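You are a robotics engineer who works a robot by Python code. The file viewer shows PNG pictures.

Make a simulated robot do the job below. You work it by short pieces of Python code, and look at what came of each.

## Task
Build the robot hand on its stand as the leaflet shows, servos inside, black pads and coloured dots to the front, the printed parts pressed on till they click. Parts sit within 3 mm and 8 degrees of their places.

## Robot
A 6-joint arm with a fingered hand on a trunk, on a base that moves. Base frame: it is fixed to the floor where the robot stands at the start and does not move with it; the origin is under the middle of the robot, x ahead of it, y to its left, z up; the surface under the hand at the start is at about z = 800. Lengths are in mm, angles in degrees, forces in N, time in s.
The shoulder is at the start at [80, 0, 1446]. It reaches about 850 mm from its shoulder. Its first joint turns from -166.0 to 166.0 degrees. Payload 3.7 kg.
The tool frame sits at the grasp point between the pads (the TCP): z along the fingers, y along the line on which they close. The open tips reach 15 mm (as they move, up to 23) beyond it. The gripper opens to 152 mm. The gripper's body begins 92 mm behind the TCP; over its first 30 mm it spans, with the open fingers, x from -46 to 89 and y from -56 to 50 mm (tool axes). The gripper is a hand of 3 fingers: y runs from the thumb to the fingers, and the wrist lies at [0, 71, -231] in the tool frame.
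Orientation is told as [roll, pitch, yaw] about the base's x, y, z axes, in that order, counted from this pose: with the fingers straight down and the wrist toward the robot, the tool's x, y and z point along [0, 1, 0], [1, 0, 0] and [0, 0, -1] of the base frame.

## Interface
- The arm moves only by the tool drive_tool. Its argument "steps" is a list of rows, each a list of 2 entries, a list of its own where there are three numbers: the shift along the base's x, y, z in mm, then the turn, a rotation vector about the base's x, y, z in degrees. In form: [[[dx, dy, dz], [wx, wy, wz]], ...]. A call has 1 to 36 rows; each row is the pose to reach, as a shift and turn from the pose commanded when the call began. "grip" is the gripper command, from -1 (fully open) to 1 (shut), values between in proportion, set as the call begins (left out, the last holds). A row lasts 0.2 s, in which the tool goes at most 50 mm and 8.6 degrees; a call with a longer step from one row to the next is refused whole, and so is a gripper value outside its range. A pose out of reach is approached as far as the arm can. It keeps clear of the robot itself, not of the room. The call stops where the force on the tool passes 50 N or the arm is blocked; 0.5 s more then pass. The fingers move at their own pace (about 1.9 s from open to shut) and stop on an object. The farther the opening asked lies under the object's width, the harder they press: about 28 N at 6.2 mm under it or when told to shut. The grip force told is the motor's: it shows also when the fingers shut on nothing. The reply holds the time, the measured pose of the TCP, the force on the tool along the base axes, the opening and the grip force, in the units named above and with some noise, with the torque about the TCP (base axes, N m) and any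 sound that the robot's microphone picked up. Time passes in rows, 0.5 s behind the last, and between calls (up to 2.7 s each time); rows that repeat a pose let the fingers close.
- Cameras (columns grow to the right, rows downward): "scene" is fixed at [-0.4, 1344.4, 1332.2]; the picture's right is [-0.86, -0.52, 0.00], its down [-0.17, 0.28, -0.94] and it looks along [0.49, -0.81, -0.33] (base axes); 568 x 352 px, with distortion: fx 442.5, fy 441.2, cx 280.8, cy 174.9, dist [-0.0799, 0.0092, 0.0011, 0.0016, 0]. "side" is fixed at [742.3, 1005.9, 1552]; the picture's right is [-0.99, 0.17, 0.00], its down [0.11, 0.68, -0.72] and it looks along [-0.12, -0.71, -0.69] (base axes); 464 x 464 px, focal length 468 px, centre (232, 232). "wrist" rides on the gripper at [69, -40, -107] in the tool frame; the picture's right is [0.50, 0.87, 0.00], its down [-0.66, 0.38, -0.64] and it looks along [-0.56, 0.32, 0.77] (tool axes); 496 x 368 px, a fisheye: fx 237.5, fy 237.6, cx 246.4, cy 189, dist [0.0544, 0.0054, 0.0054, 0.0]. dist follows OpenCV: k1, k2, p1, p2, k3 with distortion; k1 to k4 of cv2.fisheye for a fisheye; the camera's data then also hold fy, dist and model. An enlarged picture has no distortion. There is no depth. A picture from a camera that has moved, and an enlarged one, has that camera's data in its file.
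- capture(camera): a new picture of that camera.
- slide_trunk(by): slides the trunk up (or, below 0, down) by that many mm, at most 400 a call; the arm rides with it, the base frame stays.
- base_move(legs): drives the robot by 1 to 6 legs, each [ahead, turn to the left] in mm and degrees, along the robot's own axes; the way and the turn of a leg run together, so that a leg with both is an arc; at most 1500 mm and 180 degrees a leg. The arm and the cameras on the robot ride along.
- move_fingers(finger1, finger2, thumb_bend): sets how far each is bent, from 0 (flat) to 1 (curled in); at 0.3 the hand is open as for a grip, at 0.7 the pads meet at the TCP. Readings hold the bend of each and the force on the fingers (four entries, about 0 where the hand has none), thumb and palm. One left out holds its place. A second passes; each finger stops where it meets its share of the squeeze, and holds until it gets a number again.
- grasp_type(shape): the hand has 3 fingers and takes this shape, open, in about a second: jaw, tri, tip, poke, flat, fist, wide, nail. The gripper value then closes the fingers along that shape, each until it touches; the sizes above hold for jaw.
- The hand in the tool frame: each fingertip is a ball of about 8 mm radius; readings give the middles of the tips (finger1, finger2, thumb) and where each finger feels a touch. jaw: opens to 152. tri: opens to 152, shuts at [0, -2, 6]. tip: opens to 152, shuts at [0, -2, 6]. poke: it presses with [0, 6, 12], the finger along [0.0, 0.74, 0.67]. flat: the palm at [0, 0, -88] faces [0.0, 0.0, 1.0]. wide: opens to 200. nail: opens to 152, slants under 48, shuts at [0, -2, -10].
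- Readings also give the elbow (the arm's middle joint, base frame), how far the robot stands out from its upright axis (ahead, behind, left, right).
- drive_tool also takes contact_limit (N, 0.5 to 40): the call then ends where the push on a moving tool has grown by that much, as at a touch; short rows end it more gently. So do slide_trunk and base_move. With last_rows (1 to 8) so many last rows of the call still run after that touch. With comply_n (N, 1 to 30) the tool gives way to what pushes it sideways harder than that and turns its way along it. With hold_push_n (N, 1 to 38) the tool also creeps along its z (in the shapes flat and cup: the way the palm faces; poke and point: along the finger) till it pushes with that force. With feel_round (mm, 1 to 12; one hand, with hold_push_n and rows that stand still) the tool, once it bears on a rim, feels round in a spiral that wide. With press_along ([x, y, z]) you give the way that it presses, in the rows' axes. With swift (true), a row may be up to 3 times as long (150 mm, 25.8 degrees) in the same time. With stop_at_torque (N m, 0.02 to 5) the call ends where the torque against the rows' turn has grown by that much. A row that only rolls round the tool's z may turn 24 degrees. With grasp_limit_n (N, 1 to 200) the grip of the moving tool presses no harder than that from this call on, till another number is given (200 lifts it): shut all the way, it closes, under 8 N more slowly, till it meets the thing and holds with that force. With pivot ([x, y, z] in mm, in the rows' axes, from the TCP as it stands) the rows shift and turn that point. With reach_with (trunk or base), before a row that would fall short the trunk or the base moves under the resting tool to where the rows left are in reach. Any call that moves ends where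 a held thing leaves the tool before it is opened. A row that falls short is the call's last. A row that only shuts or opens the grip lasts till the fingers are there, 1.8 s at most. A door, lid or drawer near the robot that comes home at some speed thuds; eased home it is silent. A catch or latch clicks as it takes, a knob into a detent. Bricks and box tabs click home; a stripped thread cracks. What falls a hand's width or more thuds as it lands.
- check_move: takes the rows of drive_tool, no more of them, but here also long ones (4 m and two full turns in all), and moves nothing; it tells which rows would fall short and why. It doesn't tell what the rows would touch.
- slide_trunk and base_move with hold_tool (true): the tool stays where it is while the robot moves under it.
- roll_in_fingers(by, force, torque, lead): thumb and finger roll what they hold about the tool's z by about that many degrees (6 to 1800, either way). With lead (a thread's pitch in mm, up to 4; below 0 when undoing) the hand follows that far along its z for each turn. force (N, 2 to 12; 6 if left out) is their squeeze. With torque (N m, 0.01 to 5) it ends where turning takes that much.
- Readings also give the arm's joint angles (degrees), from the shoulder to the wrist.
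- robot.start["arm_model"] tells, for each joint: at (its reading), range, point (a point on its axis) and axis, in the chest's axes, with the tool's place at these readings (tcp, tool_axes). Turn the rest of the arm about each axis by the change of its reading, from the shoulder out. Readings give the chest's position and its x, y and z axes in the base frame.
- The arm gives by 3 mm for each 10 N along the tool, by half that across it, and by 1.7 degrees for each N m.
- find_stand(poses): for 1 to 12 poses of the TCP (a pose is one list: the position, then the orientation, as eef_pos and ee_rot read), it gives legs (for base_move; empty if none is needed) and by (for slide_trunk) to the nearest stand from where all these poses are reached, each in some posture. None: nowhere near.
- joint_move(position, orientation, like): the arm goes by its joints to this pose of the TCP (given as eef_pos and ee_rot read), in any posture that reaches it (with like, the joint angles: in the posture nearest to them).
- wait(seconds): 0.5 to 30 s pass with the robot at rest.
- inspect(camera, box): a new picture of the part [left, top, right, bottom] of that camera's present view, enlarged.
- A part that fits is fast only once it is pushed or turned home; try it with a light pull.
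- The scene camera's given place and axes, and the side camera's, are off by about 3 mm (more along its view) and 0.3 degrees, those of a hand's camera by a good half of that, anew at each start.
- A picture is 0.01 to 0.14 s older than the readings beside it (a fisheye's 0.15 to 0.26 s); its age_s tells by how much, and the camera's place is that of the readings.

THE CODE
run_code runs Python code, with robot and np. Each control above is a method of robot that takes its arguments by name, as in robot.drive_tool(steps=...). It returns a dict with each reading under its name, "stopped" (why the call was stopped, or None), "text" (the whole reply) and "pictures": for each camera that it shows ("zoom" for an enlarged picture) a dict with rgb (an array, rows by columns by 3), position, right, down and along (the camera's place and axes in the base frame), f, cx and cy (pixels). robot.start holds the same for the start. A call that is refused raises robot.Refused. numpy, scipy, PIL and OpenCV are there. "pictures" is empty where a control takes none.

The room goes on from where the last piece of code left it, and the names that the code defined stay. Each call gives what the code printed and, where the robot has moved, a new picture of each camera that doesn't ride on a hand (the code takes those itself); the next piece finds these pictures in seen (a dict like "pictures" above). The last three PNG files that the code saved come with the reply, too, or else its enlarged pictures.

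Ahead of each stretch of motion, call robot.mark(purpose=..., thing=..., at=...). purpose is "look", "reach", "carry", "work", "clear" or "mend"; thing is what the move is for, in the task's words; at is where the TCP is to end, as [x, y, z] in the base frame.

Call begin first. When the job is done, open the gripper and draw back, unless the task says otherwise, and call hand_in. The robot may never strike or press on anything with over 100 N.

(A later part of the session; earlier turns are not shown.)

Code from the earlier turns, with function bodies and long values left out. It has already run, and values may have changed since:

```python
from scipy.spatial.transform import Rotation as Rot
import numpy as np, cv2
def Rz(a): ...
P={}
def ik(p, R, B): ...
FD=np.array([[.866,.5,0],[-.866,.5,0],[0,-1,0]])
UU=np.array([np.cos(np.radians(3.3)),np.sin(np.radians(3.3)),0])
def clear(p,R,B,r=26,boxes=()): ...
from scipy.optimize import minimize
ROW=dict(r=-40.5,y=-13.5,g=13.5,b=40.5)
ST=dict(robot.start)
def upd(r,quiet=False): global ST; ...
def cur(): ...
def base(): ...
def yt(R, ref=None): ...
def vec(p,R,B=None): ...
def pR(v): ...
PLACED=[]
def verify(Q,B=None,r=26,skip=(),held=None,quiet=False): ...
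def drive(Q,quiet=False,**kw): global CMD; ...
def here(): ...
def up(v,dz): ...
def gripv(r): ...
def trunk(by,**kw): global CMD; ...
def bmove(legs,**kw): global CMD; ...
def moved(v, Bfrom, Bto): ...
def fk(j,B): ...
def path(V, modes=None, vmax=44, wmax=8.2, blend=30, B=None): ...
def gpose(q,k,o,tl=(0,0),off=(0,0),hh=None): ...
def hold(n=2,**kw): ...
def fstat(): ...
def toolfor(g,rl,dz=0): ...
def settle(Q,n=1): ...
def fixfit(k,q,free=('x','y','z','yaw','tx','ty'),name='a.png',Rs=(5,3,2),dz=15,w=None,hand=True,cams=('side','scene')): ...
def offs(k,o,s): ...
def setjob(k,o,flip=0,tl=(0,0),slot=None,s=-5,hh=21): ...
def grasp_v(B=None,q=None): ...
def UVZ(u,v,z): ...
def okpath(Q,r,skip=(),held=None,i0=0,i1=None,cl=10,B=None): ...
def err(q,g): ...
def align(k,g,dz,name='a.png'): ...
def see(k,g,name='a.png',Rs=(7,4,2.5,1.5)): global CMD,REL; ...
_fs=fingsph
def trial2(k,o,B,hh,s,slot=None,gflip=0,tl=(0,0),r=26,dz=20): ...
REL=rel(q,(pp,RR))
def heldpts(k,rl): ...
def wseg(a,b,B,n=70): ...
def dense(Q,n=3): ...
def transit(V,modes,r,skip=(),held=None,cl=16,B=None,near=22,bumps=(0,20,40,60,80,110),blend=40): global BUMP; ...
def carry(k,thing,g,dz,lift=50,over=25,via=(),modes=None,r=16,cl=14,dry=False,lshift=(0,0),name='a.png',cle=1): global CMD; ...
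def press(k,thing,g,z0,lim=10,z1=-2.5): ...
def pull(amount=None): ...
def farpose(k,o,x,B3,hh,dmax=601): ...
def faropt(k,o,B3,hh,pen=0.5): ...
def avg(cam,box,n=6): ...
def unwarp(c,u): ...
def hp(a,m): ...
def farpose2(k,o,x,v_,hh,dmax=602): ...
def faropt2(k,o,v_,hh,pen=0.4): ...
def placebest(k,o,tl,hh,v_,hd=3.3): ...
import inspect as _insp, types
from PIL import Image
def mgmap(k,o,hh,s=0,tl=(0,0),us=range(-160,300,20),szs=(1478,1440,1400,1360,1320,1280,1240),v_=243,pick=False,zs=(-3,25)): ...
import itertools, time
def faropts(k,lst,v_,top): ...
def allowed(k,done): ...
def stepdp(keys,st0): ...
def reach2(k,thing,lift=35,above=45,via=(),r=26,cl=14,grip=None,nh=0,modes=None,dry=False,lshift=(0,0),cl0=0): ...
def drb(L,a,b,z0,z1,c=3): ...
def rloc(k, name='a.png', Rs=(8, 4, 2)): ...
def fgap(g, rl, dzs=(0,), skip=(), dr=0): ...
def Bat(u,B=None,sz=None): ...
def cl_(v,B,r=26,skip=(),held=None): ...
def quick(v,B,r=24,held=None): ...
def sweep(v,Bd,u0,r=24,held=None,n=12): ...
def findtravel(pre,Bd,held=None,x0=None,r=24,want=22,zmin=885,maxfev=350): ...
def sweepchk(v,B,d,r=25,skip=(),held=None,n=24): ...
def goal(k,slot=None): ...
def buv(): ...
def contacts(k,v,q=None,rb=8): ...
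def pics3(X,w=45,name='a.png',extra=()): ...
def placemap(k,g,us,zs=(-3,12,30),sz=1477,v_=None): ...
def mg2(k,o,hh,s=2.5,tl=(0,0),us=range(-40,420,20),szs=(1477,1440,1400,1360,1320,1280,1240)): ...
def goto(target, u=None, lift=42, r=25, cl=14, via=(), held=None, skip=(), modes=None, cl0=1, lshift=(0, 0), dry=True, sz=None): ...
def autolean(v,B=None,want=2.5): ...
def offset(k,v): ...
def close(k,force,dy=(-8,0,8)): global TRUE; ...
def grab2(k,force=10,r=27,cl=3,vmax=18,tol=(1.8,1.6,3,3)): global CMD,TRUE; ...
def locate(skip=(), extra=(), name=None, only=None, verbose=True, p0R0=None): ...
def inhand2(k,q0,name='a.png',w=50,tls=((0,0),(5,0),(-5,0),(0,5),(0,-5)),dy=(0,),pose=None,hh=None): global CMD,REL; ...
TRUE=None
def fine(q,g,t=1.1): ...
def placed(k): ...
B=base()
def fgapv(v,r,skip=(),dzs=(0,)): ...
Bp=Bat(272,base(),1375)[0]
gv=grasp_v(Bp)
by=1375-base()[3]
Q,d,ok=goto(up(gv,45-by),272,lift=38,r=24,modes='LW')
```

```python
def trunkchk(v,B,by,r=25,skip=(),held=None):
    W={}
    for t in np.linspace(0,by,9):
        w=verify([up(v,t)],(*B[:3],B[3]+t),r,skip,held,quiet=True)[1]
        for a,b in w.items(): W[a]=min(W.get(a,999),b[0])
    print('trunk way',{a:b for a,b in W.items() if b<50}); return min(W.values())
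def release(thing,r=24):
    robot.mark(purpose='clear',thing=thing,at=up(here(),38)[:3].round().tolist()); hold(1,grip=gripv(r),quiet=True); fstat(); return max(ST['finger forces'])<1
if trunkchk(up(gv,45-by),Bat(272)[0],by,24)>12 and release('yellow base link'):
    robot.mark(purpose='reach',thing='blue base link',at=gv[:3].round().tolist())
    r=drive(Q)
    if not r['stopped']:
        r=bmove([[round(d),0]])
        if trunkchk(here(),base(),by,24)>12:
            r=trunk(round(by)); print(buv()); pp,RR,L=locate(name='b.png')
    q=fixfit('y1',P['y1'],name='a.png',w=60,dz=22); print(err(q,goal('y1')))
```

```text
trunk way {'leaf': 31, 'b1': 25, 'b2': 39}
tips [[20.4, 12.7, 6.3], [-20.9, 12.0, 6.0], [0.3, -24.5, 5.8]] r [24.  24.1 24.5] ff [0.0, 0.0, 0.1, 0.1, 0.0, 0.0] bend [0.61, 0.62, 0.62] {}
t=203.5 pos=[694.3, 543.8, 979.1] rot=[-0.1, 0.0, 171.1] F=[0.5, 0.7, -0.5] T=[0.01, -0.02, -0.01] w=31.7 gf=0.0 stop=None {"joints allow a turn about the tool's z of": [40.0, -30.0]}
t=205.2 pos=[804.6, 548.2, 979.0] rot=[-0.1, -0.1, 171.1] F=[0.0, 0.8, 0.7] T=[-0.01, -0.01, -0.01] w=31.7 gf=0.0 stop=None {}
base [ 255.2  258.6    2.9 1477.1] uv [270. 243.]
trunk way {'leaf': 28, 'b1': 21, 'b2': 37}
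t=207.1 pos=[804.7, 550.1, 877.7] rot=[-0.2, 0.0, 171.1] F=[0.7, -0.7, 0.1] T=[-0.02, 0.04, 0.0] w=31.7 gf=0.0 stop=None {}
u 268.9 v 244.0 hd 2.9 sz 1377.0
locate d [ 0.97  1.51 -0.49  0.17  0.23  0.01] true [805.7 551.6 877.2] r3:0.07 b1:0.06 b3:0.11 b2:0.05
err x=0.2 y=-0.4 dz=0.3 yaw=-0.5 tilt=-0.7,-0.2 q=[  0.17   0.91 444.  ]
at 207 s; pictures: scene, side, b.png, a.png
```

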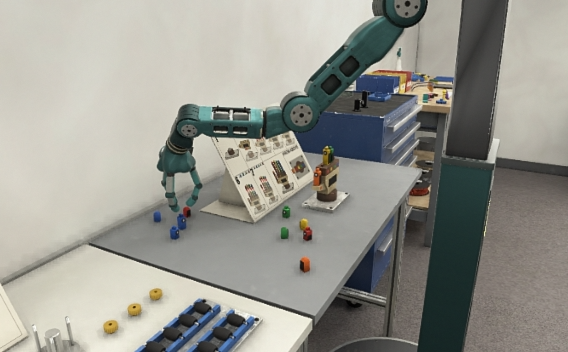

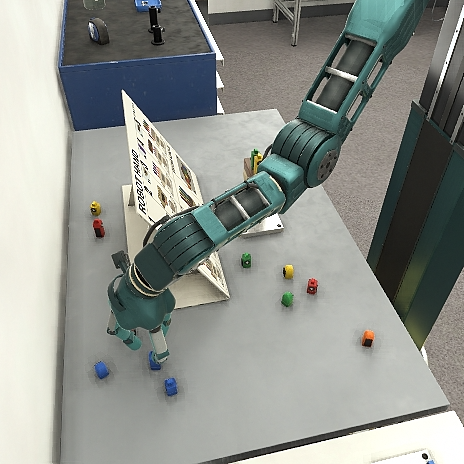

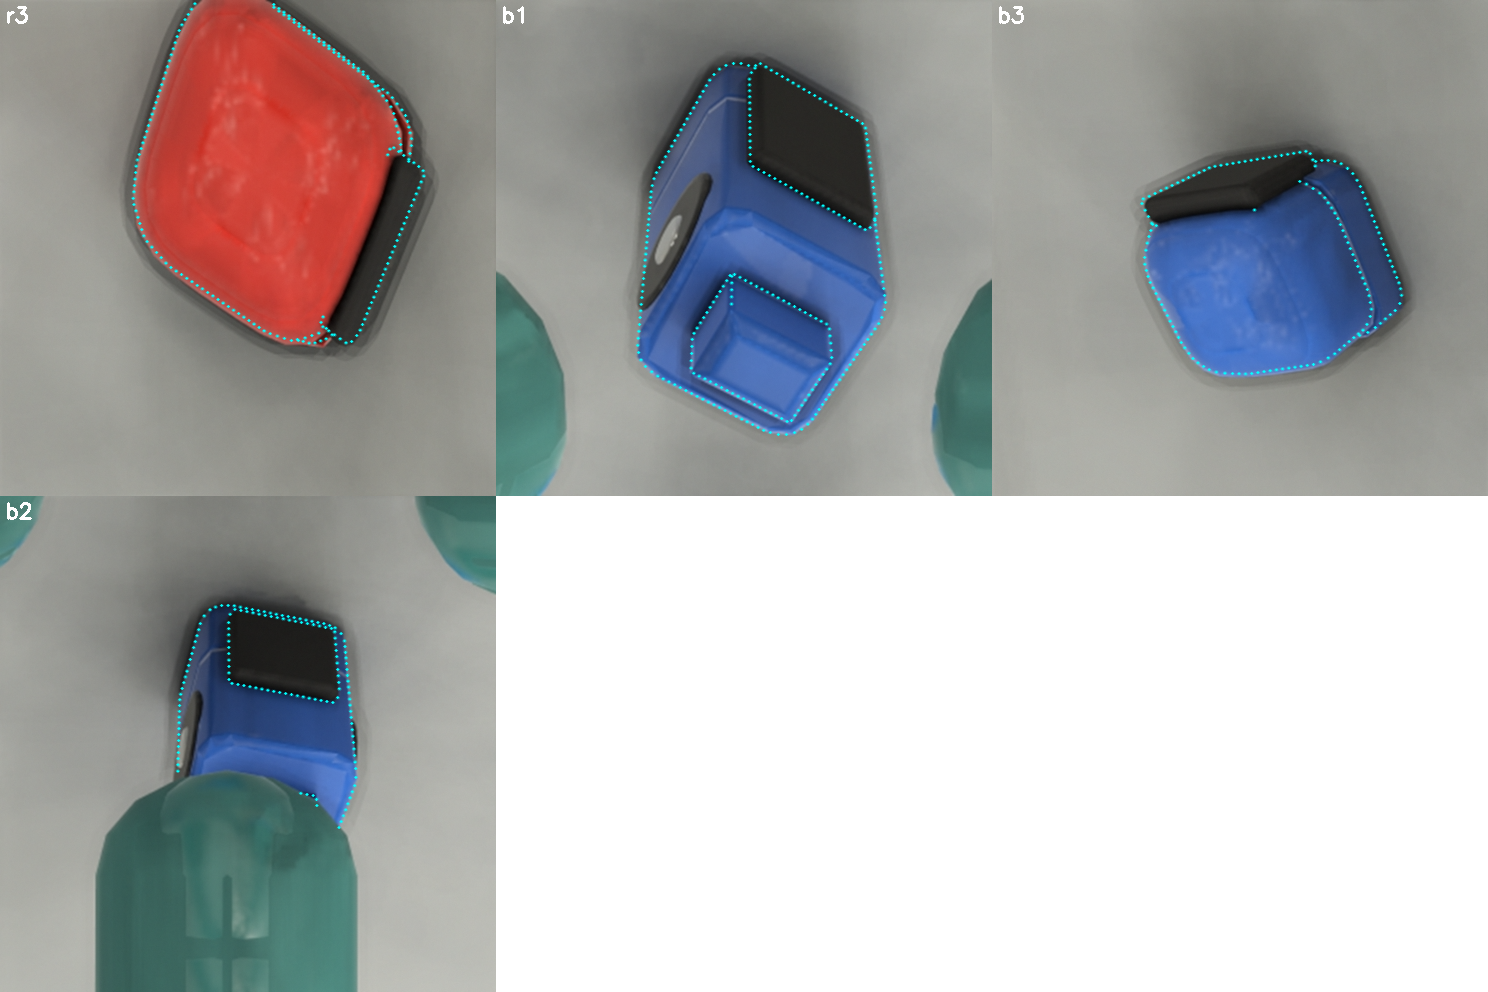

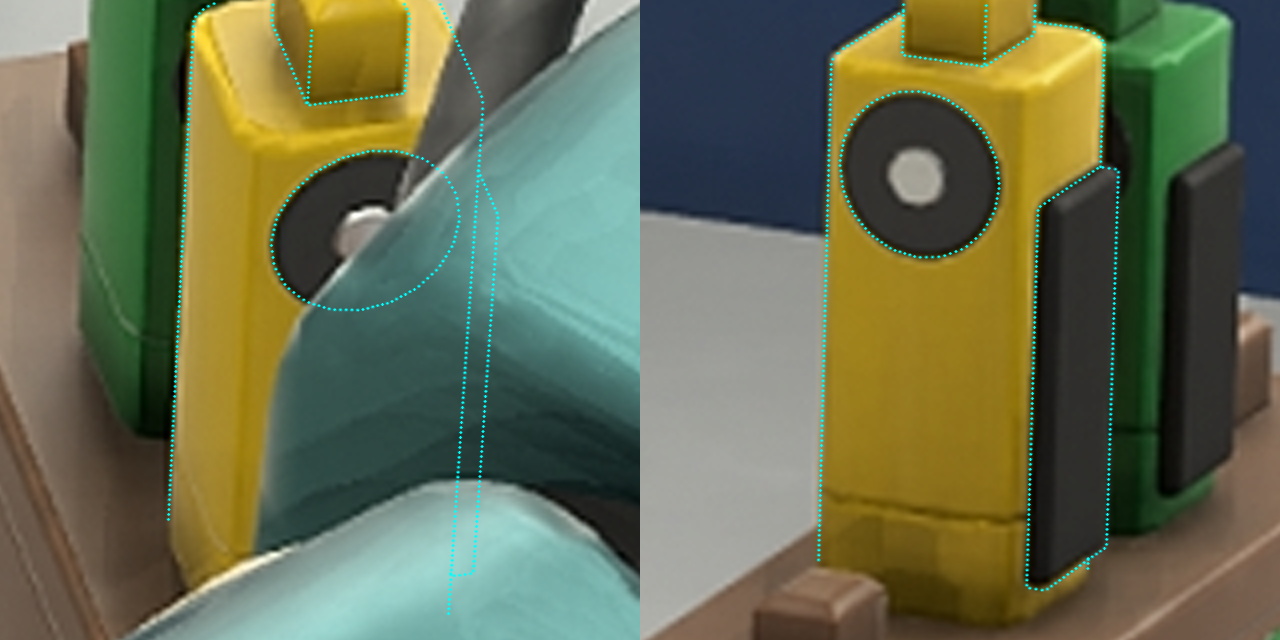

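```python
def close(k,force,**kw):
    hold(1,grip=1,grasp_limit_n=force,quiet=True); upd(robot.wait(seconds=0.5),True); fstat()
    return inhand2(k,P[k],pose=TRUE,**kw)
q=grab2('b1',12,r=24,cl=-1)
```

```text
locate d [ 0.98  1.52 -0.48  0.17  0.23  0.  ] true [805.7 551.6 877.2] r3:0.08 b1:0.06 b3:0.10 b2:0.05
7 rows; joint margin (17.0, 4, [-34.0, 40.0, 41.0, -34.0, -56.0, -122.0]) max dj 4 near: {'b2': (1, 6)}
locate d [ 0.86  2.45  0.52  0.03  0.23 -0.18] true [807.  550.9 835.6] r3:0.05 b1:0.05 b3:0.15
off (along single, across, z, yaw) [0.1 0.5 0.5 0.1]
tips [[13.0, 7.6, 5.3], [-15.5, 8.8, 5.1], [-0.5, -12.8, 5.0]] r [15.1 17.8 12.8] ff [9.5, 10.7, 0.0, 0.1, 8.2, 0.0] bend [0.67, 0.65, 0.66] {'touch': [[8.1, 7.3, 6.7], [-10.6, 6.9, 4.9], [0.1, -6.6, 4.8]]}
in hand: err x=2.2 y=0.9 dz=0.6 yaw=2.3 tilt=-2.1,-4.0 q=[  0.18   0.92 682.  ] scores [18. 18. 17. 16. 14.]
rel [-0.9  0.6 34.9]
at 210 s; pictures: scene, side, a.png
```

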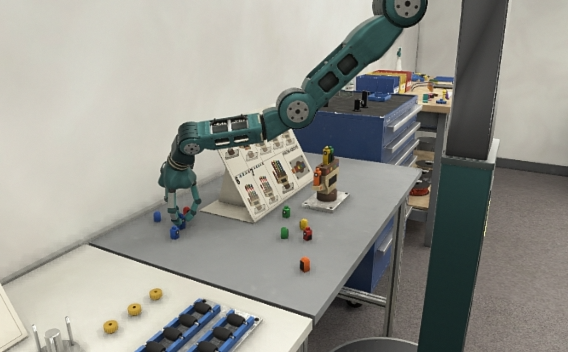

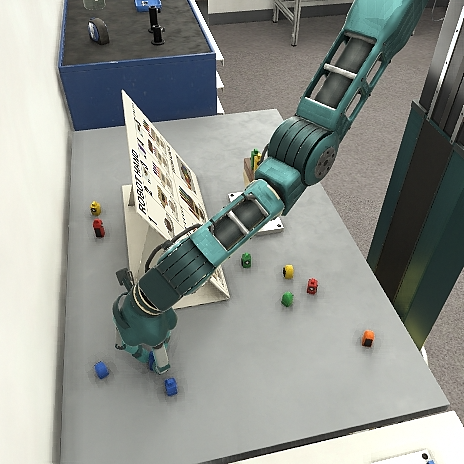

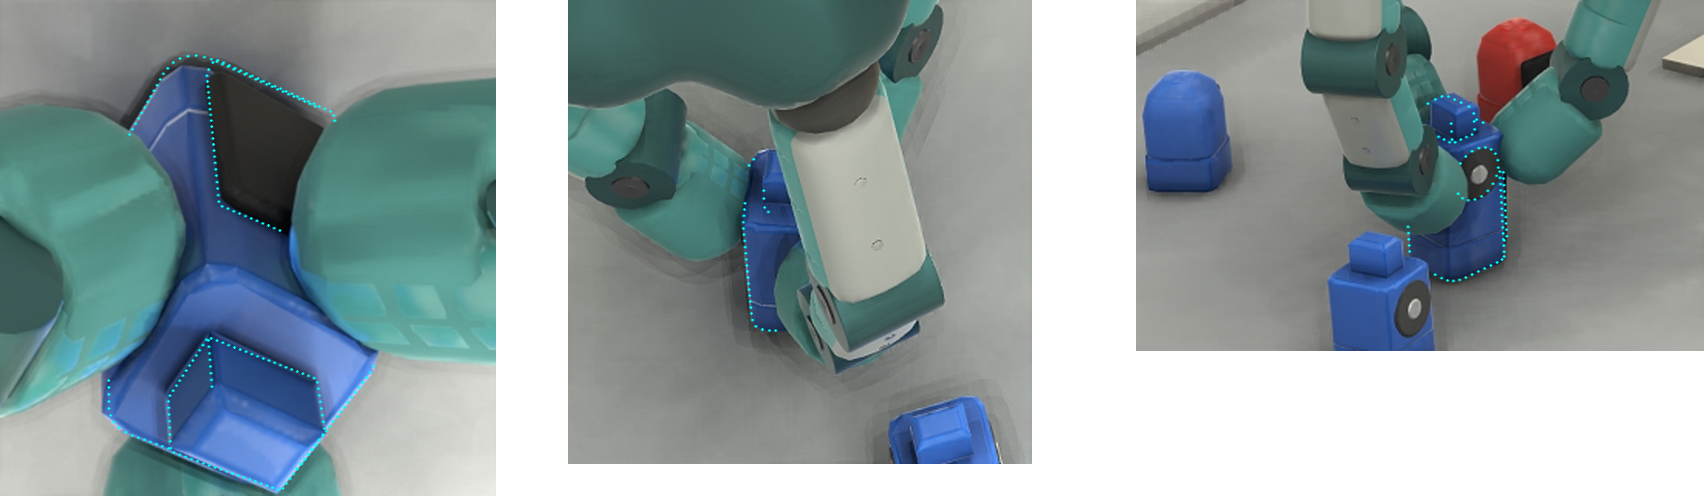

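```python
g=goal('b1'); print(fgap(g,REL,(0,5,11,20)),fgap(g,REL,(0,5,11,20),dr=8)); TRUE=None
upl=ST['trunk travel left (down, up)'][1]-0.5
if min(fgap(g,REL,(0,5,11,20)).values())>-1 and trunkchk(here(),base(),upl,17,('b1',),heldpts('b1',REL))>0:
    robot.mark(purpose='carry',thing='blue base link',at=toolfor(g,REL)[0].round().tolist())
    r=trunk(upl); fstat(); q=see('b1',g)
    tv=vec(*toolfor(g,REL,0)); print(tv,[round(ik(*pR(up(tv,z)),base())['mg']) for z in (-3,0,12,40,60)]); print(fgap(g,REL,(0,5,11,20)))
```

```text
{'bar': 16.1, 'g1': 4.7} {'bar': 20.6, 'g1': 7.3}
trunk way {'leaf': 35, 'b2': 4, 'r3': 47, 'b3': 41, 'h_b2': 33}
t=212.2 pos=[805.3, 550.2, 937.1] rot=[0.3, 0.3, 171.2] F=[-0.1, 0.3, -0.6] T=[-0.02, 0.0, 0.01] w=18.1 gf=12.1 stop=None {'touch': [[8.3, 8.0, 6.1], [-10.0, 7.7, 5.0], [-0.1, -6.5, 5.0]]}
tips [[13.0, 7.6, 5.3], [-15.5, 8.8, 5.1], [-0.5, -12.8, 5.0]] r [15.1 17.8 12.8] ff [9.8, 10.8, 0.0, 0.1, 8.2, 0.0] bend [0.67, 0.65, 0.66] {'touch': [[8.3, 8.0, 6.1], [-10.0, 7.7, 5.0], [-0.1, -6.5, 5.0]]}
locate d [1.14 0.98 0.26 0.04 0.25 0.03] true [806.4 551.2 937.4] r3:0.16 b3:0.11 g3:0.12
err x=257.5 y=417.6 dz=-24.6 yaw=76.6 tilt=1.5,-4.1 q=[  0.2   0.9 669. ] | slip [-1.2 -0.5 -1.4] | arm off 
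[548.67 133.11 961.89  94.65   3.6    2.67] [20, 19, 17, 12, 8]
{'bar': 14.7, 'g1': 3.3, 'y1': 24.9}
at 212 s; pictures: scene, side, a.png
```

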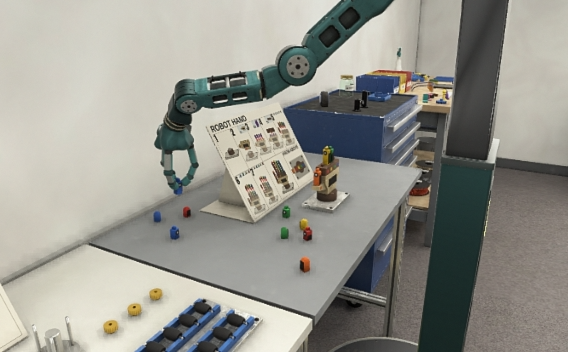

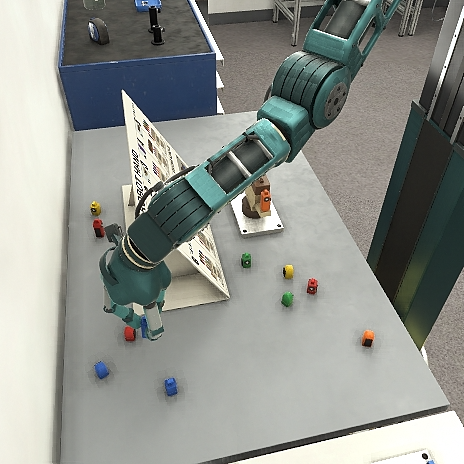

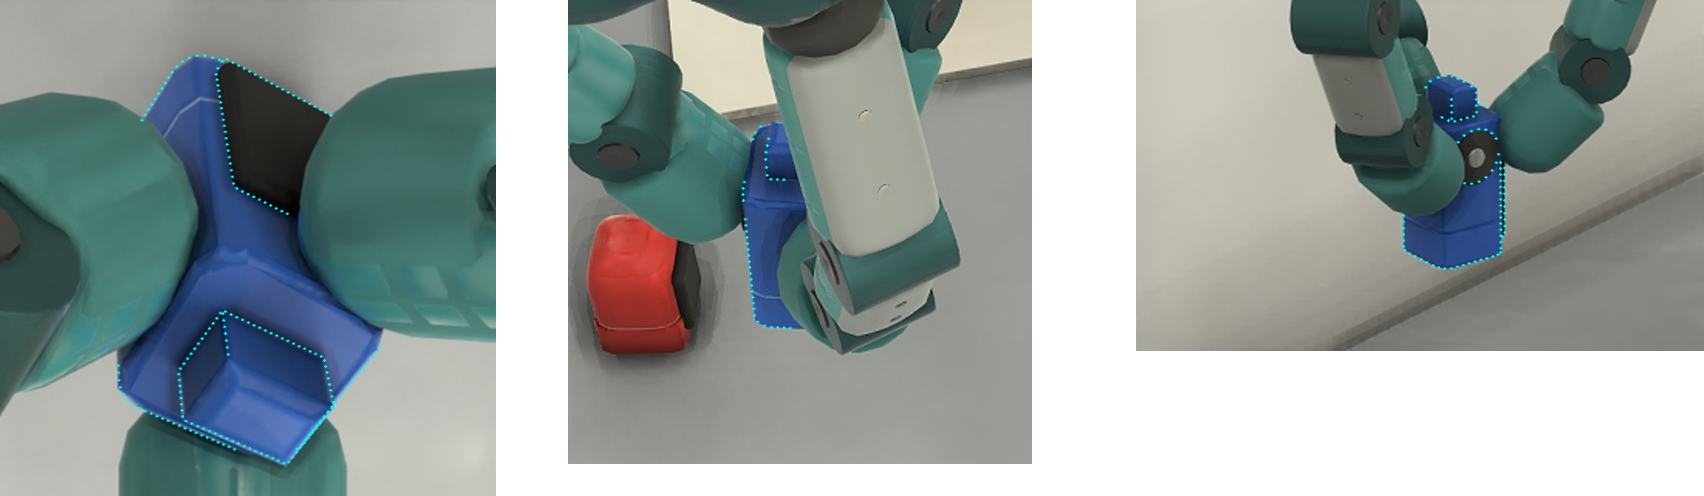

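```python
def carry2(k,thing,g,via,dz=12,modes=None,cl=10,cle=1,dry=True,r=16,blend=45,i0=0):
    tv=vec(*toolfor(g,REL,dz)); V=[here()]+[np.array(v,float) for v in via]+[tv]; H=heldpts(k,REL)
    Q,ok=transit(V,modes or 'W'*len(via)+'L',r,(k,),H,cl,bumps=(0,),blend=blend,near=30); Q=settle(Q,2); ok=okpath(Q,r,skip=(k,),held=H,cl=cle,i0=i0) and ok
    if dry or not ok: print('ok',ok,'not driven'); print(Q.round()[::2]); return None
    robot.mark(purpose='carry',thing=thing,at=toolfor(g,REL)[0].round().tolist())
    r_=drive(Q); fstat()
    return None if r_['stopped'] else see(k,g)
tv=vec(*toolfor(g,REL,12))
via=[[665,515,965,160,0,0],[625,170,1000,105,2,1],tv+[8,-10,22,0,0,0]]
carry2('b1','blue base link',g,via)
Image.new('RGB',(8,8)).save('a.png')
```

```text
bump 0 rows 16 margin 14 clear (8, 'leaf') max lean 4
18 rows; joint margin (13.5, 12, [15.0, -3.0, 122.0, -35.0, -101.0, -126.0]) max dj 16 near: {'g1': (4, 17), 'h_bar': (4, 17), 'h_g1': (9, 15), 'leaf': (10, 1), 'y1': (23, 12), 'bar': (23, 17)}
ok False not driven
[[785. 546. 942. 169.  -0.  -0.]
 [706. 525. 957. 163.  -0.  -0.]
 [662. 464. 970. 152.   0.   0.]
 [655. 382. 978. 140.   1.   0.]
 [646. 300. 986. 127.   1.   1.]
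 [633. 219. 995. 113.   2.   1.]
 [594. 149. 998. 100.   3.   2.]
 [551. 130. 981.  95.   4.   3.]
 [549. 133. 974.  95.   4.   3.]]
at 212 s; pictures: scene, side, a.png
```

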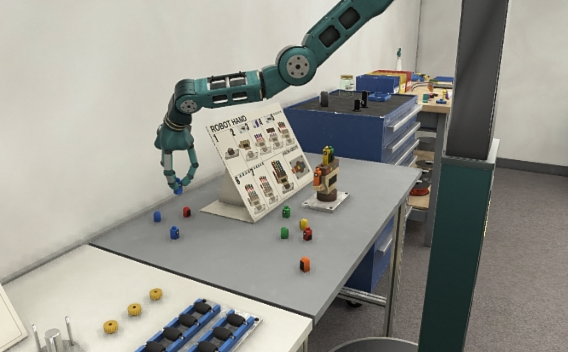

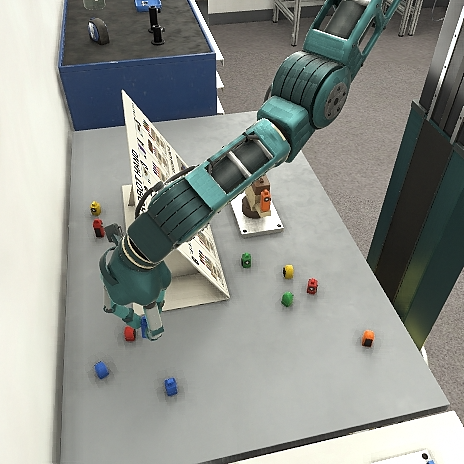

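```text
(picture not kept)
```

```python
via=[[660,556,965,162,0,0],[625,170,1002,105,2,1],tv+[10,-12,24,0,0,0]]
q=carry2('b1','blue base link',g,via,cl=15,dry=False)
```

```text
bump 0 rows 17 margin 13 clear (13, 'g1') max lean 4
19 rows; joint margin (13.2, 13, [16.0, -3.0, 123.0, -35.0, -102.0, -126.0]) max dj 14 near: {'g1': (4, 18), 'h_bar': (4, 18), 'h_g1': (9, 18), 'leaf': (23, 0), 'bar': (23, 18), 'y1': (25, 18)}
ok False not driven
[[ 784.  552.  942.  170.   -0.   -0.]
 [ 703.  555.  957.  165.   -0.   -0.]
 [ 658.  501.  970.  154.    0.    0.]
 [ 654.  420.  978.  143.    1.    0.]
 [ 647.  338.  985.  131.    1.    1.]
 [ 637.  257.  993.  119.    2.    1.]
 [ 620.  177. 1000.  106.    2.    1.]
 [ 564.  128.  995.   96.    3.    2.]
 [ 549.  133.  974.   95.    4.    3.]
 [ 549.  133.  974.   95.    4.    3.]]
at 212 s; pictures: scene, side
```

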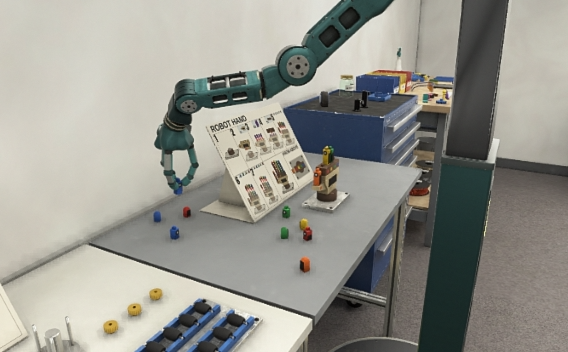

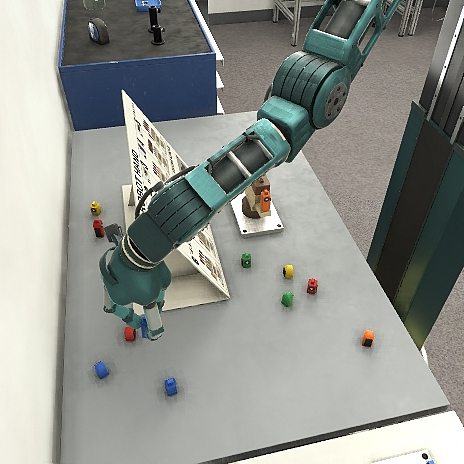

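```python
via=[[660,556,965,162,0,0],[630,160,1006,105,2,1],tv+[8,-14,32,0,0,0]]
q=carry2('b1','blue base link',g,via,cl=13,dry=False)
```

```text
bump 0 rows 17 margin 13 clear (17, 'h_g1') max lean 4
19 rows; joint margin (12.7, 13, [18.0, -3.0, 124.0, -35.0, -102.0, -128.0]) max dj 14 near: {'g1': (4, 18), 'h_bar': (4, 18), 'h_g1': (9, 18), 'leaf': (23, 0), 'bar': (23, 18), 'y1': (25, 18)}
t=216.5 pos=[547.9, 131.6, 975.5] rot=[2.2, -3.7, 94.4] F=[-0.1, 0.9, -0.7] T=[-0.02, 0.02, -0.02] w=17.7 gf=12.2 stop=None {'mean force': [-0.09, 0.06, -0.44], 'touch': [[8.1, 7.9, 6.5], [-9.8, 6.7, 5.0], [-0.1, -8.4, 4.3]], "joints allow a turn about the tool's z of": [30.0, -40.0]}
tips [[13.0, 7.6, 5.3], [-15.5, 8.7, 4.5], [-0.5, -12.8, 5.0]] r [15.1 17.8 12.8] ff [9.5, 11.8, 0.0, 0.1, 8.3, 0.1] bend [0.67, 0.66, 0.66] {'touch': [[8.1, 7.9, 6.5], [-9.8, 6.7, 5.0], [-0.1, -8.4, 4.3]]}
locate d [-0.5  -1.03 -1.37  0.23 -0.01  0.16] true [547.4 130.6 974.1] g1:0.06 y1:0.06 bar:0.12 palm:0.07 stand:0.34 g2:0.03
err x=-1.0 y=-2.4 dz=12.3 yaw=-0.2 tilt=1.4,-1.0 q=[  0.17   0.93 672.  ] | slip [-0.1  0.1 -0.1] | arm off [-1.3 -2.5  0.2]
at 216 s; pictures: scene, side, a.png
```

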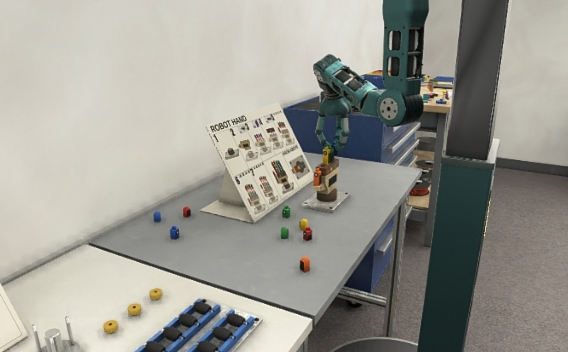

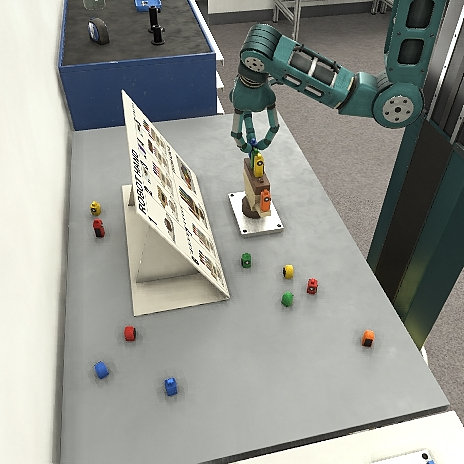

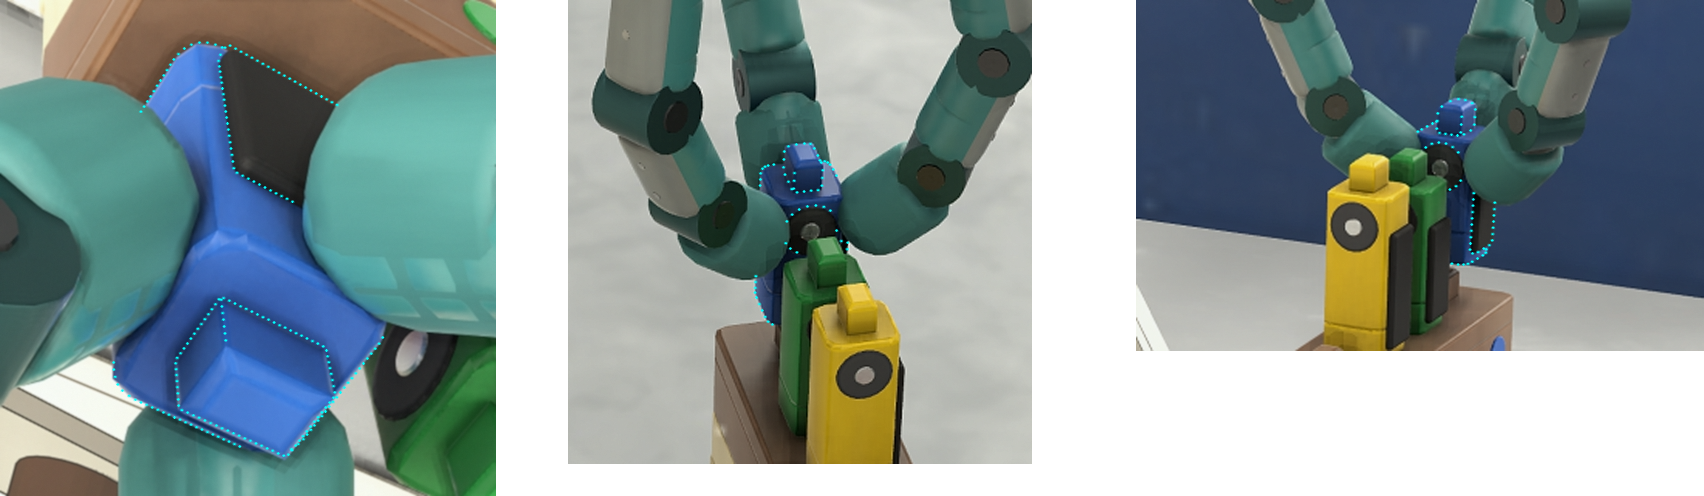

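```python
def seat(k,thing,g,z1=-3,lim=9,t=1.3):
    q=align(k,g,10.5)
    if not(q and fine(q,g,t)): print('not pressed'); return q
    r=press(k,thing,g,min(10,q['z']-g['z']),lim=lim,z1=z1)
    if r is None: return q
    q=see(k,g)
    if r.get('heard'): pull()
    return q
q=seat('b1','blue base link',g)
```

```text
locate d [ 0.34  0.57 -0.55  0.15 -0.15  0.11] true [548.9 133.2 972.1] g1:0.05 y1:0.07 palm:0.06 stand:0.24 g2:0.24
err x=0.0 y=-0.8 dz=10.2 yaw=-0.5 tilt=-0.5,-0.0 q=[  0.13   0.96 656.  ] | slip [-0.1 -0.2  0.1] | arm off [-0.1 -0.6 -0.2]
press: [548.6, 134.1, 962.0] F [-1.0, -0.4, 5.4] heard snap stop  seat tcp [548.9 133.7 961.9]
tips [[13.5, 7.9, 5.1], [-15.5, 8.7, 4.5], [-0.5, -12.8, 5.0]] r [15.6 17.8 12.8] ff [12.1, 12.5, 0.0, 0.1, 8.3, 0.1] bend [0.67, 0.66, 0.66] {'touch': [[7.6, 7.3, 5.8], [-9.4, 6.7, 4.7], [0.1, -8.6, 4.6]]}
locate d [ 0.31 -0.17 -0.56  0.21 -0.02  0.04] true [548.9 133.9 961.4] g1:0.13 y1:0.07 bar:0.13 palm:0.08 stand:0.26 g2:0.18
err x=-0.2 y=-0.1 dz=0.2 yaw=-0.2 tilt=-0.4,0.1 q=[  0.14   0.96 547.  ] | slip [ 0.2 -0.2 -0.7] | arm off [-0.   0.2  2.5]
pull: cmd +4.4 moved -0.5 F [-2.1, -1.4, -4.8] mean [-1.37, -1.87, -4.32] heard None
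at 221 s; pictures: scene, side, a.png
```

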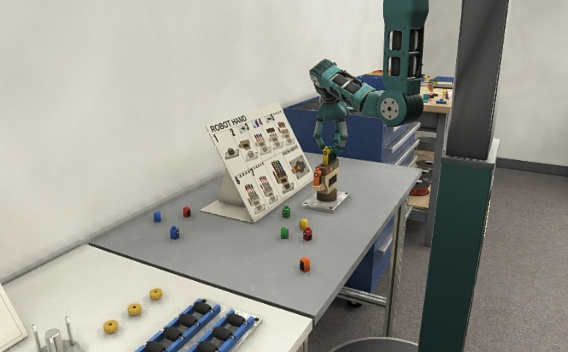

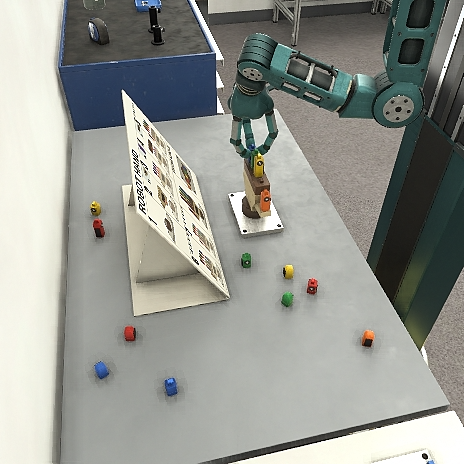

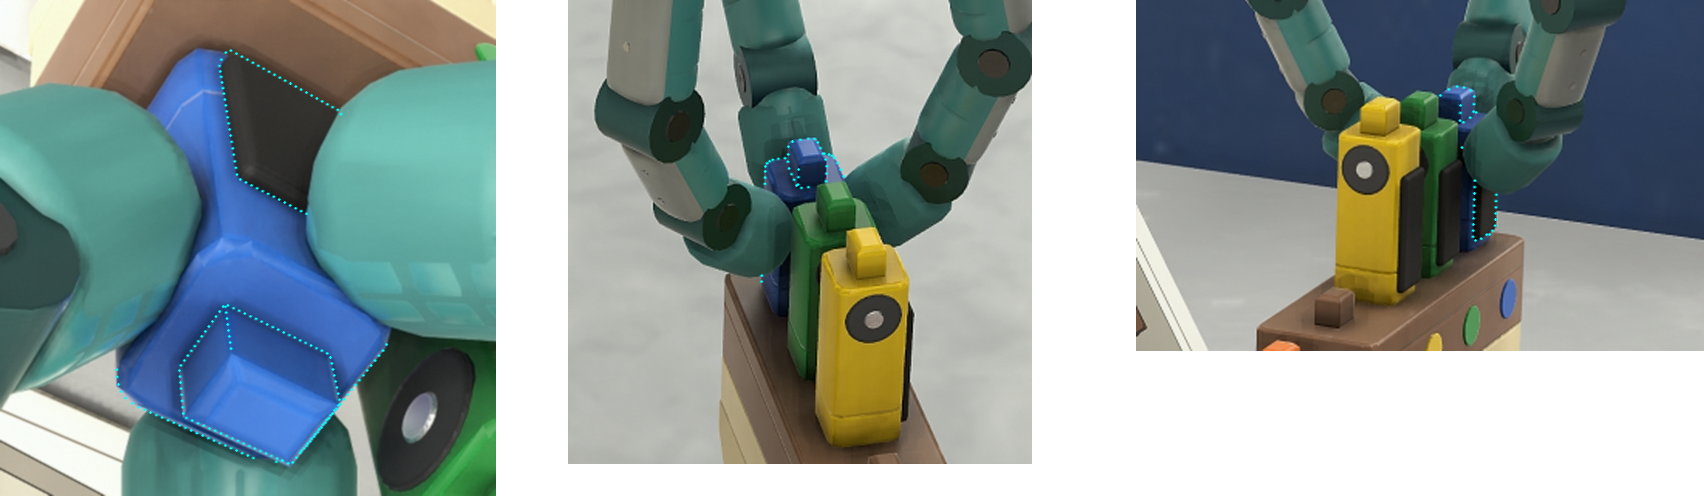

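```python
placed('b1'); B=base(); print(buv()); Bd,dist=Bat(396); print(Bd,dist)
def tlp(k,x): return tuple((Rz(-P[k]['yaw'])@[*x,0])[:2])
for o in (-150,-30,90):
    x,l,w_,sz,u=faropt2('r1',o,243,30); print(o,x.round(),round(l),round(w_),round(sz),round(u))
for x in [(-15,-6),(-20,-6),(-20,-3),(-20,0),(-24,-3),(-15,-2),(-15,-10)]:
    p,R,B_,u=farpose2('r1',-150,np.array(x,float),243,29,dmax=599); kk,c=clear(p,R,B_,25)
    th=np.array(tlp('r1',x))
    print(x,'u %.0f sz %.0f mg %.0f'%(u,B_[3],kk['mg']),{a:round(b) for a,b in c.items() if b<60},[[placebest('r1',-150,th*f,29,v_) for v_ in (243,300)] for f in (1,.5)])
Image.new('RGB',(8,8)).save('a.png')
```

```text
u 269.5 v 242.7 hd 2.9 sz 1477.9
(np.float64(381.4212207345251), np.float64(264.2491569854598), 2.9, 1477.9) 126.48320053661342
-150 [-7. -6.] 17 17 1459 398
-30 [ 0. -1.] 1 1 1412 398
90 [12.  8.] 2 2 1478 383
(-15, -6) u 398 sz 1464 mg 8 {'leaf': 16, 'wall': 16} [[(6, -40), (8, -30)], [(3, -20), (4, -10)]]
(-20, -6) u 398 sz 1468 mg 8 {'leaf': 16, 'wall': 16} [[(11, -60), (12, -50)], [(5, -30), (6, -20)]]
(-20, -3) u 398 sz 1452 mg 8 {'leaf': 17, 'wall': 11} [[(10, -60), (12, -50)], [(4, -30), (5, -20)]]
(-20, 0) u 398 sz 1435 mg 8 {'leaf': 17, 'wall': 6} [[(12, -70), (14, -60)], [(4, -30), (5, -20)]]
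(-24, -3) u 398 sz 1453 mg 8 {'leaf': 16, 'wall': 10} [[(14, -80), (15, -70)], [(7, -40), (8, -30)]]
(-15, -2) u 398 sz 1443 mg 8 {'leaf': 17, 'wall': 10} [[(8, -50), (10, -40)], [(2, -20), (3, -10)]]
(-15, -10) u 394 sz 1478 mg 8 {'leaf': 11, 'wall': 20} [[(8, -40), (8, -30)], [(3, -20), (5, -10)]]
at 221 s; pictures: a.png
```

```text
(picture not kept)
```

```python
setjob('r1',-150,0,tlp('r1',(-20,-6)),None,s=2.5,hh=29); gv=grasp_v(Bd); print(gv)
for sz in (1478,1470,1465):
    print(sz,[(dz,)+(lambda m,c:(round(m),round(c['leaf']),round(c['wall'])))(*quick(up(gv,dz),(*Bd[:3],sz),25)) for dz in (0,15,30,45,60,80)])
print(fgapv(gv,27,('r1',),(0,20,40)))
# best pose at each v along the corridor
def bestat(v_,x0,B,held=None,zmin=890,r=24,ref=None,want=24):
    def pose(x): return np.r_[UVZ(x[0],v_,x[1]),x[2:]]
    def f(x):
        m,c=quick(pose(x),B,r,held); return -(min(c['leaf'],c['wall']+5,want)+2*min(m,7))+max(0,zmin-x[1])+0.03*np.abs(x-ref).sum()
    x0=np.array(x0,float); ref=x0 if ref is None else np.array(ref,float)
    s=minimize(f,x0,method='Nelder-Mead',options=dict(initial_simplex=np.vstack([x0,x0+np.diag([10,10,10,6,-6])]),maxfev=250,xatol=.7,fatol=.1)); m,c=quick(pose(s.x),B,r,held)
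    print(v_,s.x.round(),round(m),round(c['leaf']),round(c['wall'])); return s.x,pose(s.x)
x=np.array([gv[:3]@UU,gv[2]+60,gv[3],gv[4],gv[5]]); COR=[]
for v_ in (137,180,230,290,350,410,470,520):
    x,p_=bestat(v_,x,Bd); COR.append(p_)
Image.new('RGB',(8,8)).save('a.png')
```

```text
[916.1  191.56 834.72 -71.19 -20.    -6.  ]
1478 [(0, -2, 29, 13), (15, 8, 30, 13), (30, 18, 34, 13), (45, 26, 40, 13), (60, 22, 44, 13), (80, 17, 48, 13)]
1470 [(0, 3, 23, 13), (15, 13, 24, 13), (30, 23, 29, 13), (45, 24, 36, 13), (60, 20, 44, 13), (80, 15, 48, 13)]
1465 [(0, 7, 18, 13), (15, 16, 21, 13), (30, 26, 27, 13), (45, 23, 34, 13), (60, 19, 42, 13), (80, 14, 48, 13)]
{}
137 [926. 895. -71. -20. -12.] 24 38 19
180 [926. 895. -71. -20. -12.] 25 37 19
230 [926. 895. -71. -20. -12.] 26 37 19
290 [926. 895. -71. -20. -12.] 29 38 19
350 [926. 895. -71. -20. -12.] 34 39 19
410 [926. 895. -71. -20. -12.] 30 47 19
470 [926. 895. -71. -20. -12.] 8 75 19
520 [926. 895. -72. -18. -19.] 7 95 27
at 221 s; pictures: a.png
```

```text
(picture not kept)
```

```python
T=np.r_[UVZ(915,505,900),-71,-18,-16]; print(quick(T,Bd,24))
for via,modes in (([],'LJ'),([np.r_[UVZ(600,400,1000),80,0,-8]],'LWJ'),([np.r_[UVZ(620,470,975),75,0,-5]],'LWJ'),([np.r_[UVZ(620,470,975),75,0,-5]],'LWW')):
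    Q,d,ok=goto(T,396,lift=48,r=24,via=via,modes=modes); print(Q.round()[::3])
Image.new('RGB',(8,8)).save('a.png')
```

```text
(np.float64(16.94665271742656), {'leaf': np.float64(85.7616332610991), 'wall': np.float64(34.0077298423422), 'table': np.float64(300.1176608214423), 'col': np.float64(174.08795411412382)})
bump 110 rows 26 margin 10 clear (-36, 'leaf') max lean 55
25 rows; joint margin (10.2, 0, [18.0, -5.0, 127.0, -35.0, -105.0, -121.0]) max dj 11 near: {'leaf': (-36, 14), 'g1': (16, 0), 'y1': (23, 0), 'b1': (23, 0)}
sweep {'wall': 30, 'b2': 48, 'b3': 53}
ok False drive 126 end [758. 550. 900. -71. -18. -16.]
[[549. 134. 990.  95.   3.   4.]
 [658. 178. 990.  84.   8. -14.]
 [759. 241. 982.  68.  14. -32.]
 [830. 303. 981.  46.  14. -46.]
 [870. 359. 976.  21.   9. -54.]
 [880. 409. 961.  -6.  -1. -54.]
 [861. 457. 938. -32. -10. -45.]
 [815. 506. 914. -54. -16. -31.]
 [763. 547. 901. -70. -18. -17.]]
bump 110 rows 32 margin -25 clear (40, 'leaf') max lean 44
31 rows; joint margin (-24.9, 5, [-23.0, 7.0, 140.0, -61.0, -140.0, -107.0]) max dj 15 near: {}
would fall short: row 3, 4, 5, 6, 7, 8, 9, 10, 11, 12, 13, 14, 15, 16, 17, 18, 19, 20, 21, 22, 23, 24, 25, 26, 27, 28, 29, 30, 31, 32 (row 3: joint 5 at its end (1 is at the shoulder); short by 21.0 mm and 1.0 degrees; another posture of the arm reaches the last pose; with reach_with the robot looks for a place from which the rows are in reach)
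sweep {'wall': 30, 'b2': 48, 'b3': 53}
ok False drive 126 end [758. 550. 900. -71. -18. -16.]
[[ 549.  134.  990.   95.    3.    4.]
 [ 556.  210. 1089.   91.    2.    1.]
 [ 598.  323. 1112.   86.    5.  -11.]
 [ 593.  418. 1037.   81.    5.  -12.]
 [ 649.  474.  982.   67.    4.  -22.]
 [ 714.  511.  969.   47.    6.  -35.]
 [ 754.  531.  958.   23.    2.  -42.]
 [ 776.  538.  945.   -3.   -5.  -43.]
 [ 780.  539.  928.  -28.  -13.  -38.]
 [ 772.  543.  912.  -52.  -18.  -27.]
 [ 759.  550.  901.  -70.  -18.  -17.]]
bump 110 rows 33 margin -23 clear (43, 'y1') max lean 38
32 rows; joint margin (-22.6, 4, [-17.0, 6.0, 139.0, -58.0, -138.0, -112.0]) max dj 14 near: {}
would fall short: row 3, 4, 5, 6, 7, 8, 9, 10, 11, 12, 13, 14, 15, 16, 17, 18, 19, 20, 21, 22, 23, 24, 25, 26, 27, 28, 29, 30, 31, 32, 33 (row 3: joint 5 at its end (1 is at the shoulder); short by 23.0 mm and 1.0 degrees; another posture of the arm reaches the last pose; with reach_with the robot looks for a place from which the rows are in reach)
sweep {'wall': 30, 'b2': 48, 'b3': 53}
ok False drive 126 end [758. 550. 900. -71. -18. -16.]
[[ 549.  134.  989.   95.    3.    4.]
 [ 559.  220. 1079.   90.    2.    2.]
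 [ 619.  327. 1105.   86.    7.  -13.]
 [ 640.  445. 1072.   81.   13.  -17.]
 [ 606.  509.  974.   73.    1.   -8.]
 [ 673.  539.  955.   54.    4.  -23.]
 [ 721.  554.  947.   31.    3.  -33.]
 [ 751.  556.  939.    7.   -3.  -38.]
 [ 766.  551.  928.  -19.  -11.  -36.]
 [ 768.  547.  915.  -43.  -16.  -29.]
 [ 761.  549.  903.  -66.  -18.  -19.]]
bump 110 rows 33 margin -23 clear (44, 'y1') max lean 24
32 rows; joint margin (-22.9, 11, [-47.0, 19.0, 90.0, -27.0, -138.0, -35.0]) max dj 12 near: {}
would fall short: row 3, 4, 5, 6, 7, 8, 9, 10, 11, 12, 13, 14, 15, 16, 17, 18, 19, 20, 21, 22, 23, 24, 25, 26, 27, 28, 29, 30, 31, 32, 33 (row 3: joint 5 at its end (1 is at the shoulder); short by 23.0 mm and 1.0 degrees; another posture of the arm reaches the last pose; with reach_with the robot looks for a place from which the rows are in reach)
sweep {'wall': 30, 'b2': 48, 'b3': 53}
ok False drive 126 end [758. 550. 900. -71. -18. -16.]
[[ 549.  134.  990.   95.    3.    4.]
 [ 559.  220. 1079.   90.    2.    2.]
 [ 619.  328. 1105.   86.    7.  -13.]
 [ 640.  446. 1072.   81.   13.  -17.]
 [ 600.  510.  982.   72.    2.   -7.]
 [ 632.  548. 1009.   51.    8.  -16.]
 [ 652.  563. 1037.   27.    7.  -21.]
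 [ 647.  549. 1042.    4.   -3.  -16.]
 [ 653.  539. 1022.  -19.  -12.  -12.]
 [ 696.  549.  973.  -43.  -15.  -14.]
 [ 745.  551.  915.  -65.  -17.  -16.]]
at 221 s; pictures: scene, side, a.png
```

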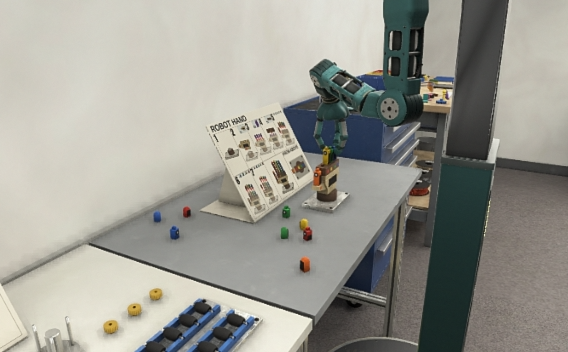

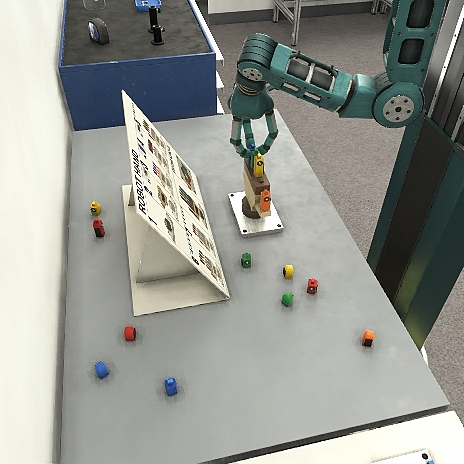

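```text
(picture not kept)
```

```python
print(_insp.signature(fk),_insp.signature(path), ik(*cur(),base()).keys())
j=ik(*cur(),base())['j']; print(j); print(fk(j,base()))
t=time.time(); 
for i in range(20): verify([here()],None,24,(),None,quiet=True)
print((time.time()-t)/20); t=time.time()
for i in range(20): quick(here(),base())
print((time.time()-t)/20)
Image.new('RGB',(8,8)).save('a.png')
```

```text
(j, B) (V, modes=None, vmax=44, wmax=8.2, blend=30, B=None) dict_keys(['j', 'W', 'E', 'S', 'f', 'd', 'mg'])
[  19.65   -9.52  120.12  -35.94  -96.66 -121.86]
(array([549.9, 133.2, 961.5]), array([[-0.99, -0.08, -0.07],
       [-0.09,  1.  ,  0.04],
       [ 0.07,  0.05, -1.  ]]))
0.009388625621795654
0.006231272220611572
at 221 s; pictures: a.png
```

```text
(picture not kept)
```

```python
def jvec(j,B,y=None):
    p,R=fk(j,B); y_,t=yt(R) if y is None else yt(R,y); return np.r_[p,y_,t]
def optvia(a,b,x0=None,B=None,r=24,skip=(),held=None,want=20,n=9,maxfev=260,near=25):
    B=B or base(); ja=ik(*pR(a),B)['j']; jb=ik(*pR(b),B)['j']; x0=(ja+jb)/2 if x0 is None else np.array(x0,float)
    def ev(x):
        J=np.vstack([np.linspace(ja,x,n+1)[:-1],np.linspace(x,jb,n+1)]); Vs=[]; y=a[3]
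        for j in J: v=jvec(j,B,y); y=v[3]; Vs.append(v)
        Vs=np.array(Vs); Rs=Rot.from_matrix(np.array([pR(v)[1] for v in Vs])); dr=np.degrees((Rs[1:]*Rs[:-1].inv()).magnitude()); dp_=np.linalg.norm(np.diff(Vs[:,:3],axis=0),axis=1)
        rows=np.maximum(dr/8.2,dp_/44).sum(); F=[v for v in Vs[1:-1] if np.linalg.norm((v-a)[:2])>near and np.linalg.norm((v-b)[:2])>near]
        m,w=verify(F,B,r,skip,held,quiet=True); c=min((d[0],k) for k,d in w.items()); return rows,dp_.sum(),m,c
    def f(x):
        rows,L,m,c=ev(x); return rows+L/80+max(0,want-c[0])*0.8+max(0,6-m)*2+np.abs(x-(ja+jb)/2).sum()*0.004
    s=minimize(f,x0,method='Nelder-Mead',options=dict(initial_simplex=np.vstack([x0,x0+np.diag([-12,-10,10,-12,10,-20])]),maxfev=maxfev,xatol=1,fatol=.1,adaptive=True))
    print('via',s.x.round(),ev(s.x)); return jvec(s.x,B,(a[3]+b[3])/2)
B=base(); a=autolean(up(here(),48)); Tn=moved(T,Bd,B); print(ik(*pR(a),B)['j'],ik(*pR(Tn),B)['j'])
v1=optvia(a,Tn,x0=[-35,5,100,-30,-100,-80])
Q,d,ok=goto(T,396,lift=48,r=24,via=[v1],modes='LJJ'); print(Q.round()[::2])
Image.new('RGB',(8,8)).save('a.png')
```

```text
[  19.91   -6.86  129.73  -36.96 -106.23 -129.16] [-35.06  36.96  40.93  15.68 -64.87 100.69]
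via [ -41.   -5.  129.  -35. -109.  -14.] (np.float64(24.271157397299685), np.float64(633.2629849190886), 6.0, (20, 'y1'))
bump 0 rows 27 margin 6 clear (20, 'leaf') max lean 62
26 rows; joint margin (6.2, 8, [-37.0, -5.0, 128.0, -35.0, -109.0, -19.0]) max dj 13 near: {'leaf': (20, 15), 'y1': (22, 0), 'g1': (23, 0)}
sweep {'wall': 30, 'b2': 48, 'b3': 53}
ok True drive 126 end [758. 550. 900. -71. -18. -16.]
[[ 549.  134.  990.   95.    3.    4.]
 [ 605.  184. 1016.   89.    4.   -9.]
 [ 655.  251. 1027.   82.    7.  -24.]
 [ 685.  321. 1046.   74.   11.  -37.]
 [ 693.  389. 1070.   63.   14.  -49.]
 [ 701.  446. 1076.   49.   15.  -58.]
 [ 742.  483. 1046.   31.   12.  -61.]
 [ 770.  505. 1016.   12.    5.  -60.]
 [ 786.  519.  987.   -6.   -2.  -56.]
 [ 793.  528.  960.  -23.   -8.  -50.]
 [ 790.  534.  936.  -38.  -13.  -41.]
 [ 780.  541.  917.  -53.  -17.  -30.]
 [ 765.  547.  904.  -66.  -18.  -20.]
 [ 758.  550.  900.  -71.  -18.  -16.]]
at 221 s; pictures: scene, side, a.png
```

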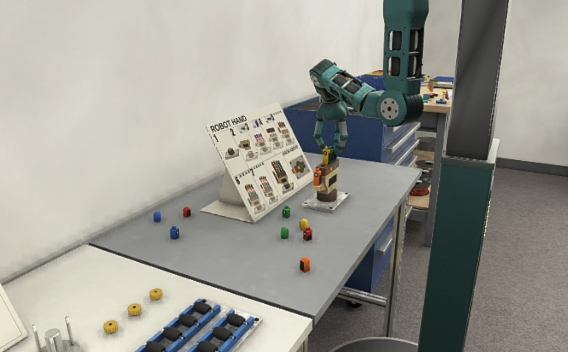

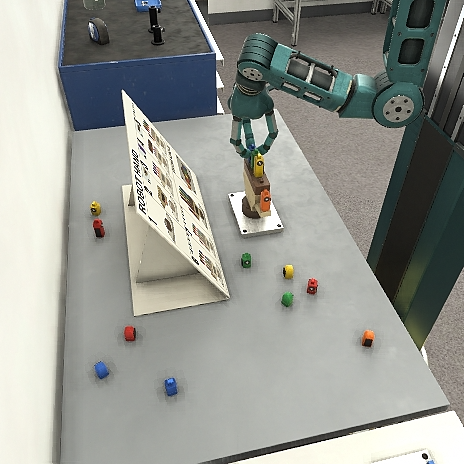

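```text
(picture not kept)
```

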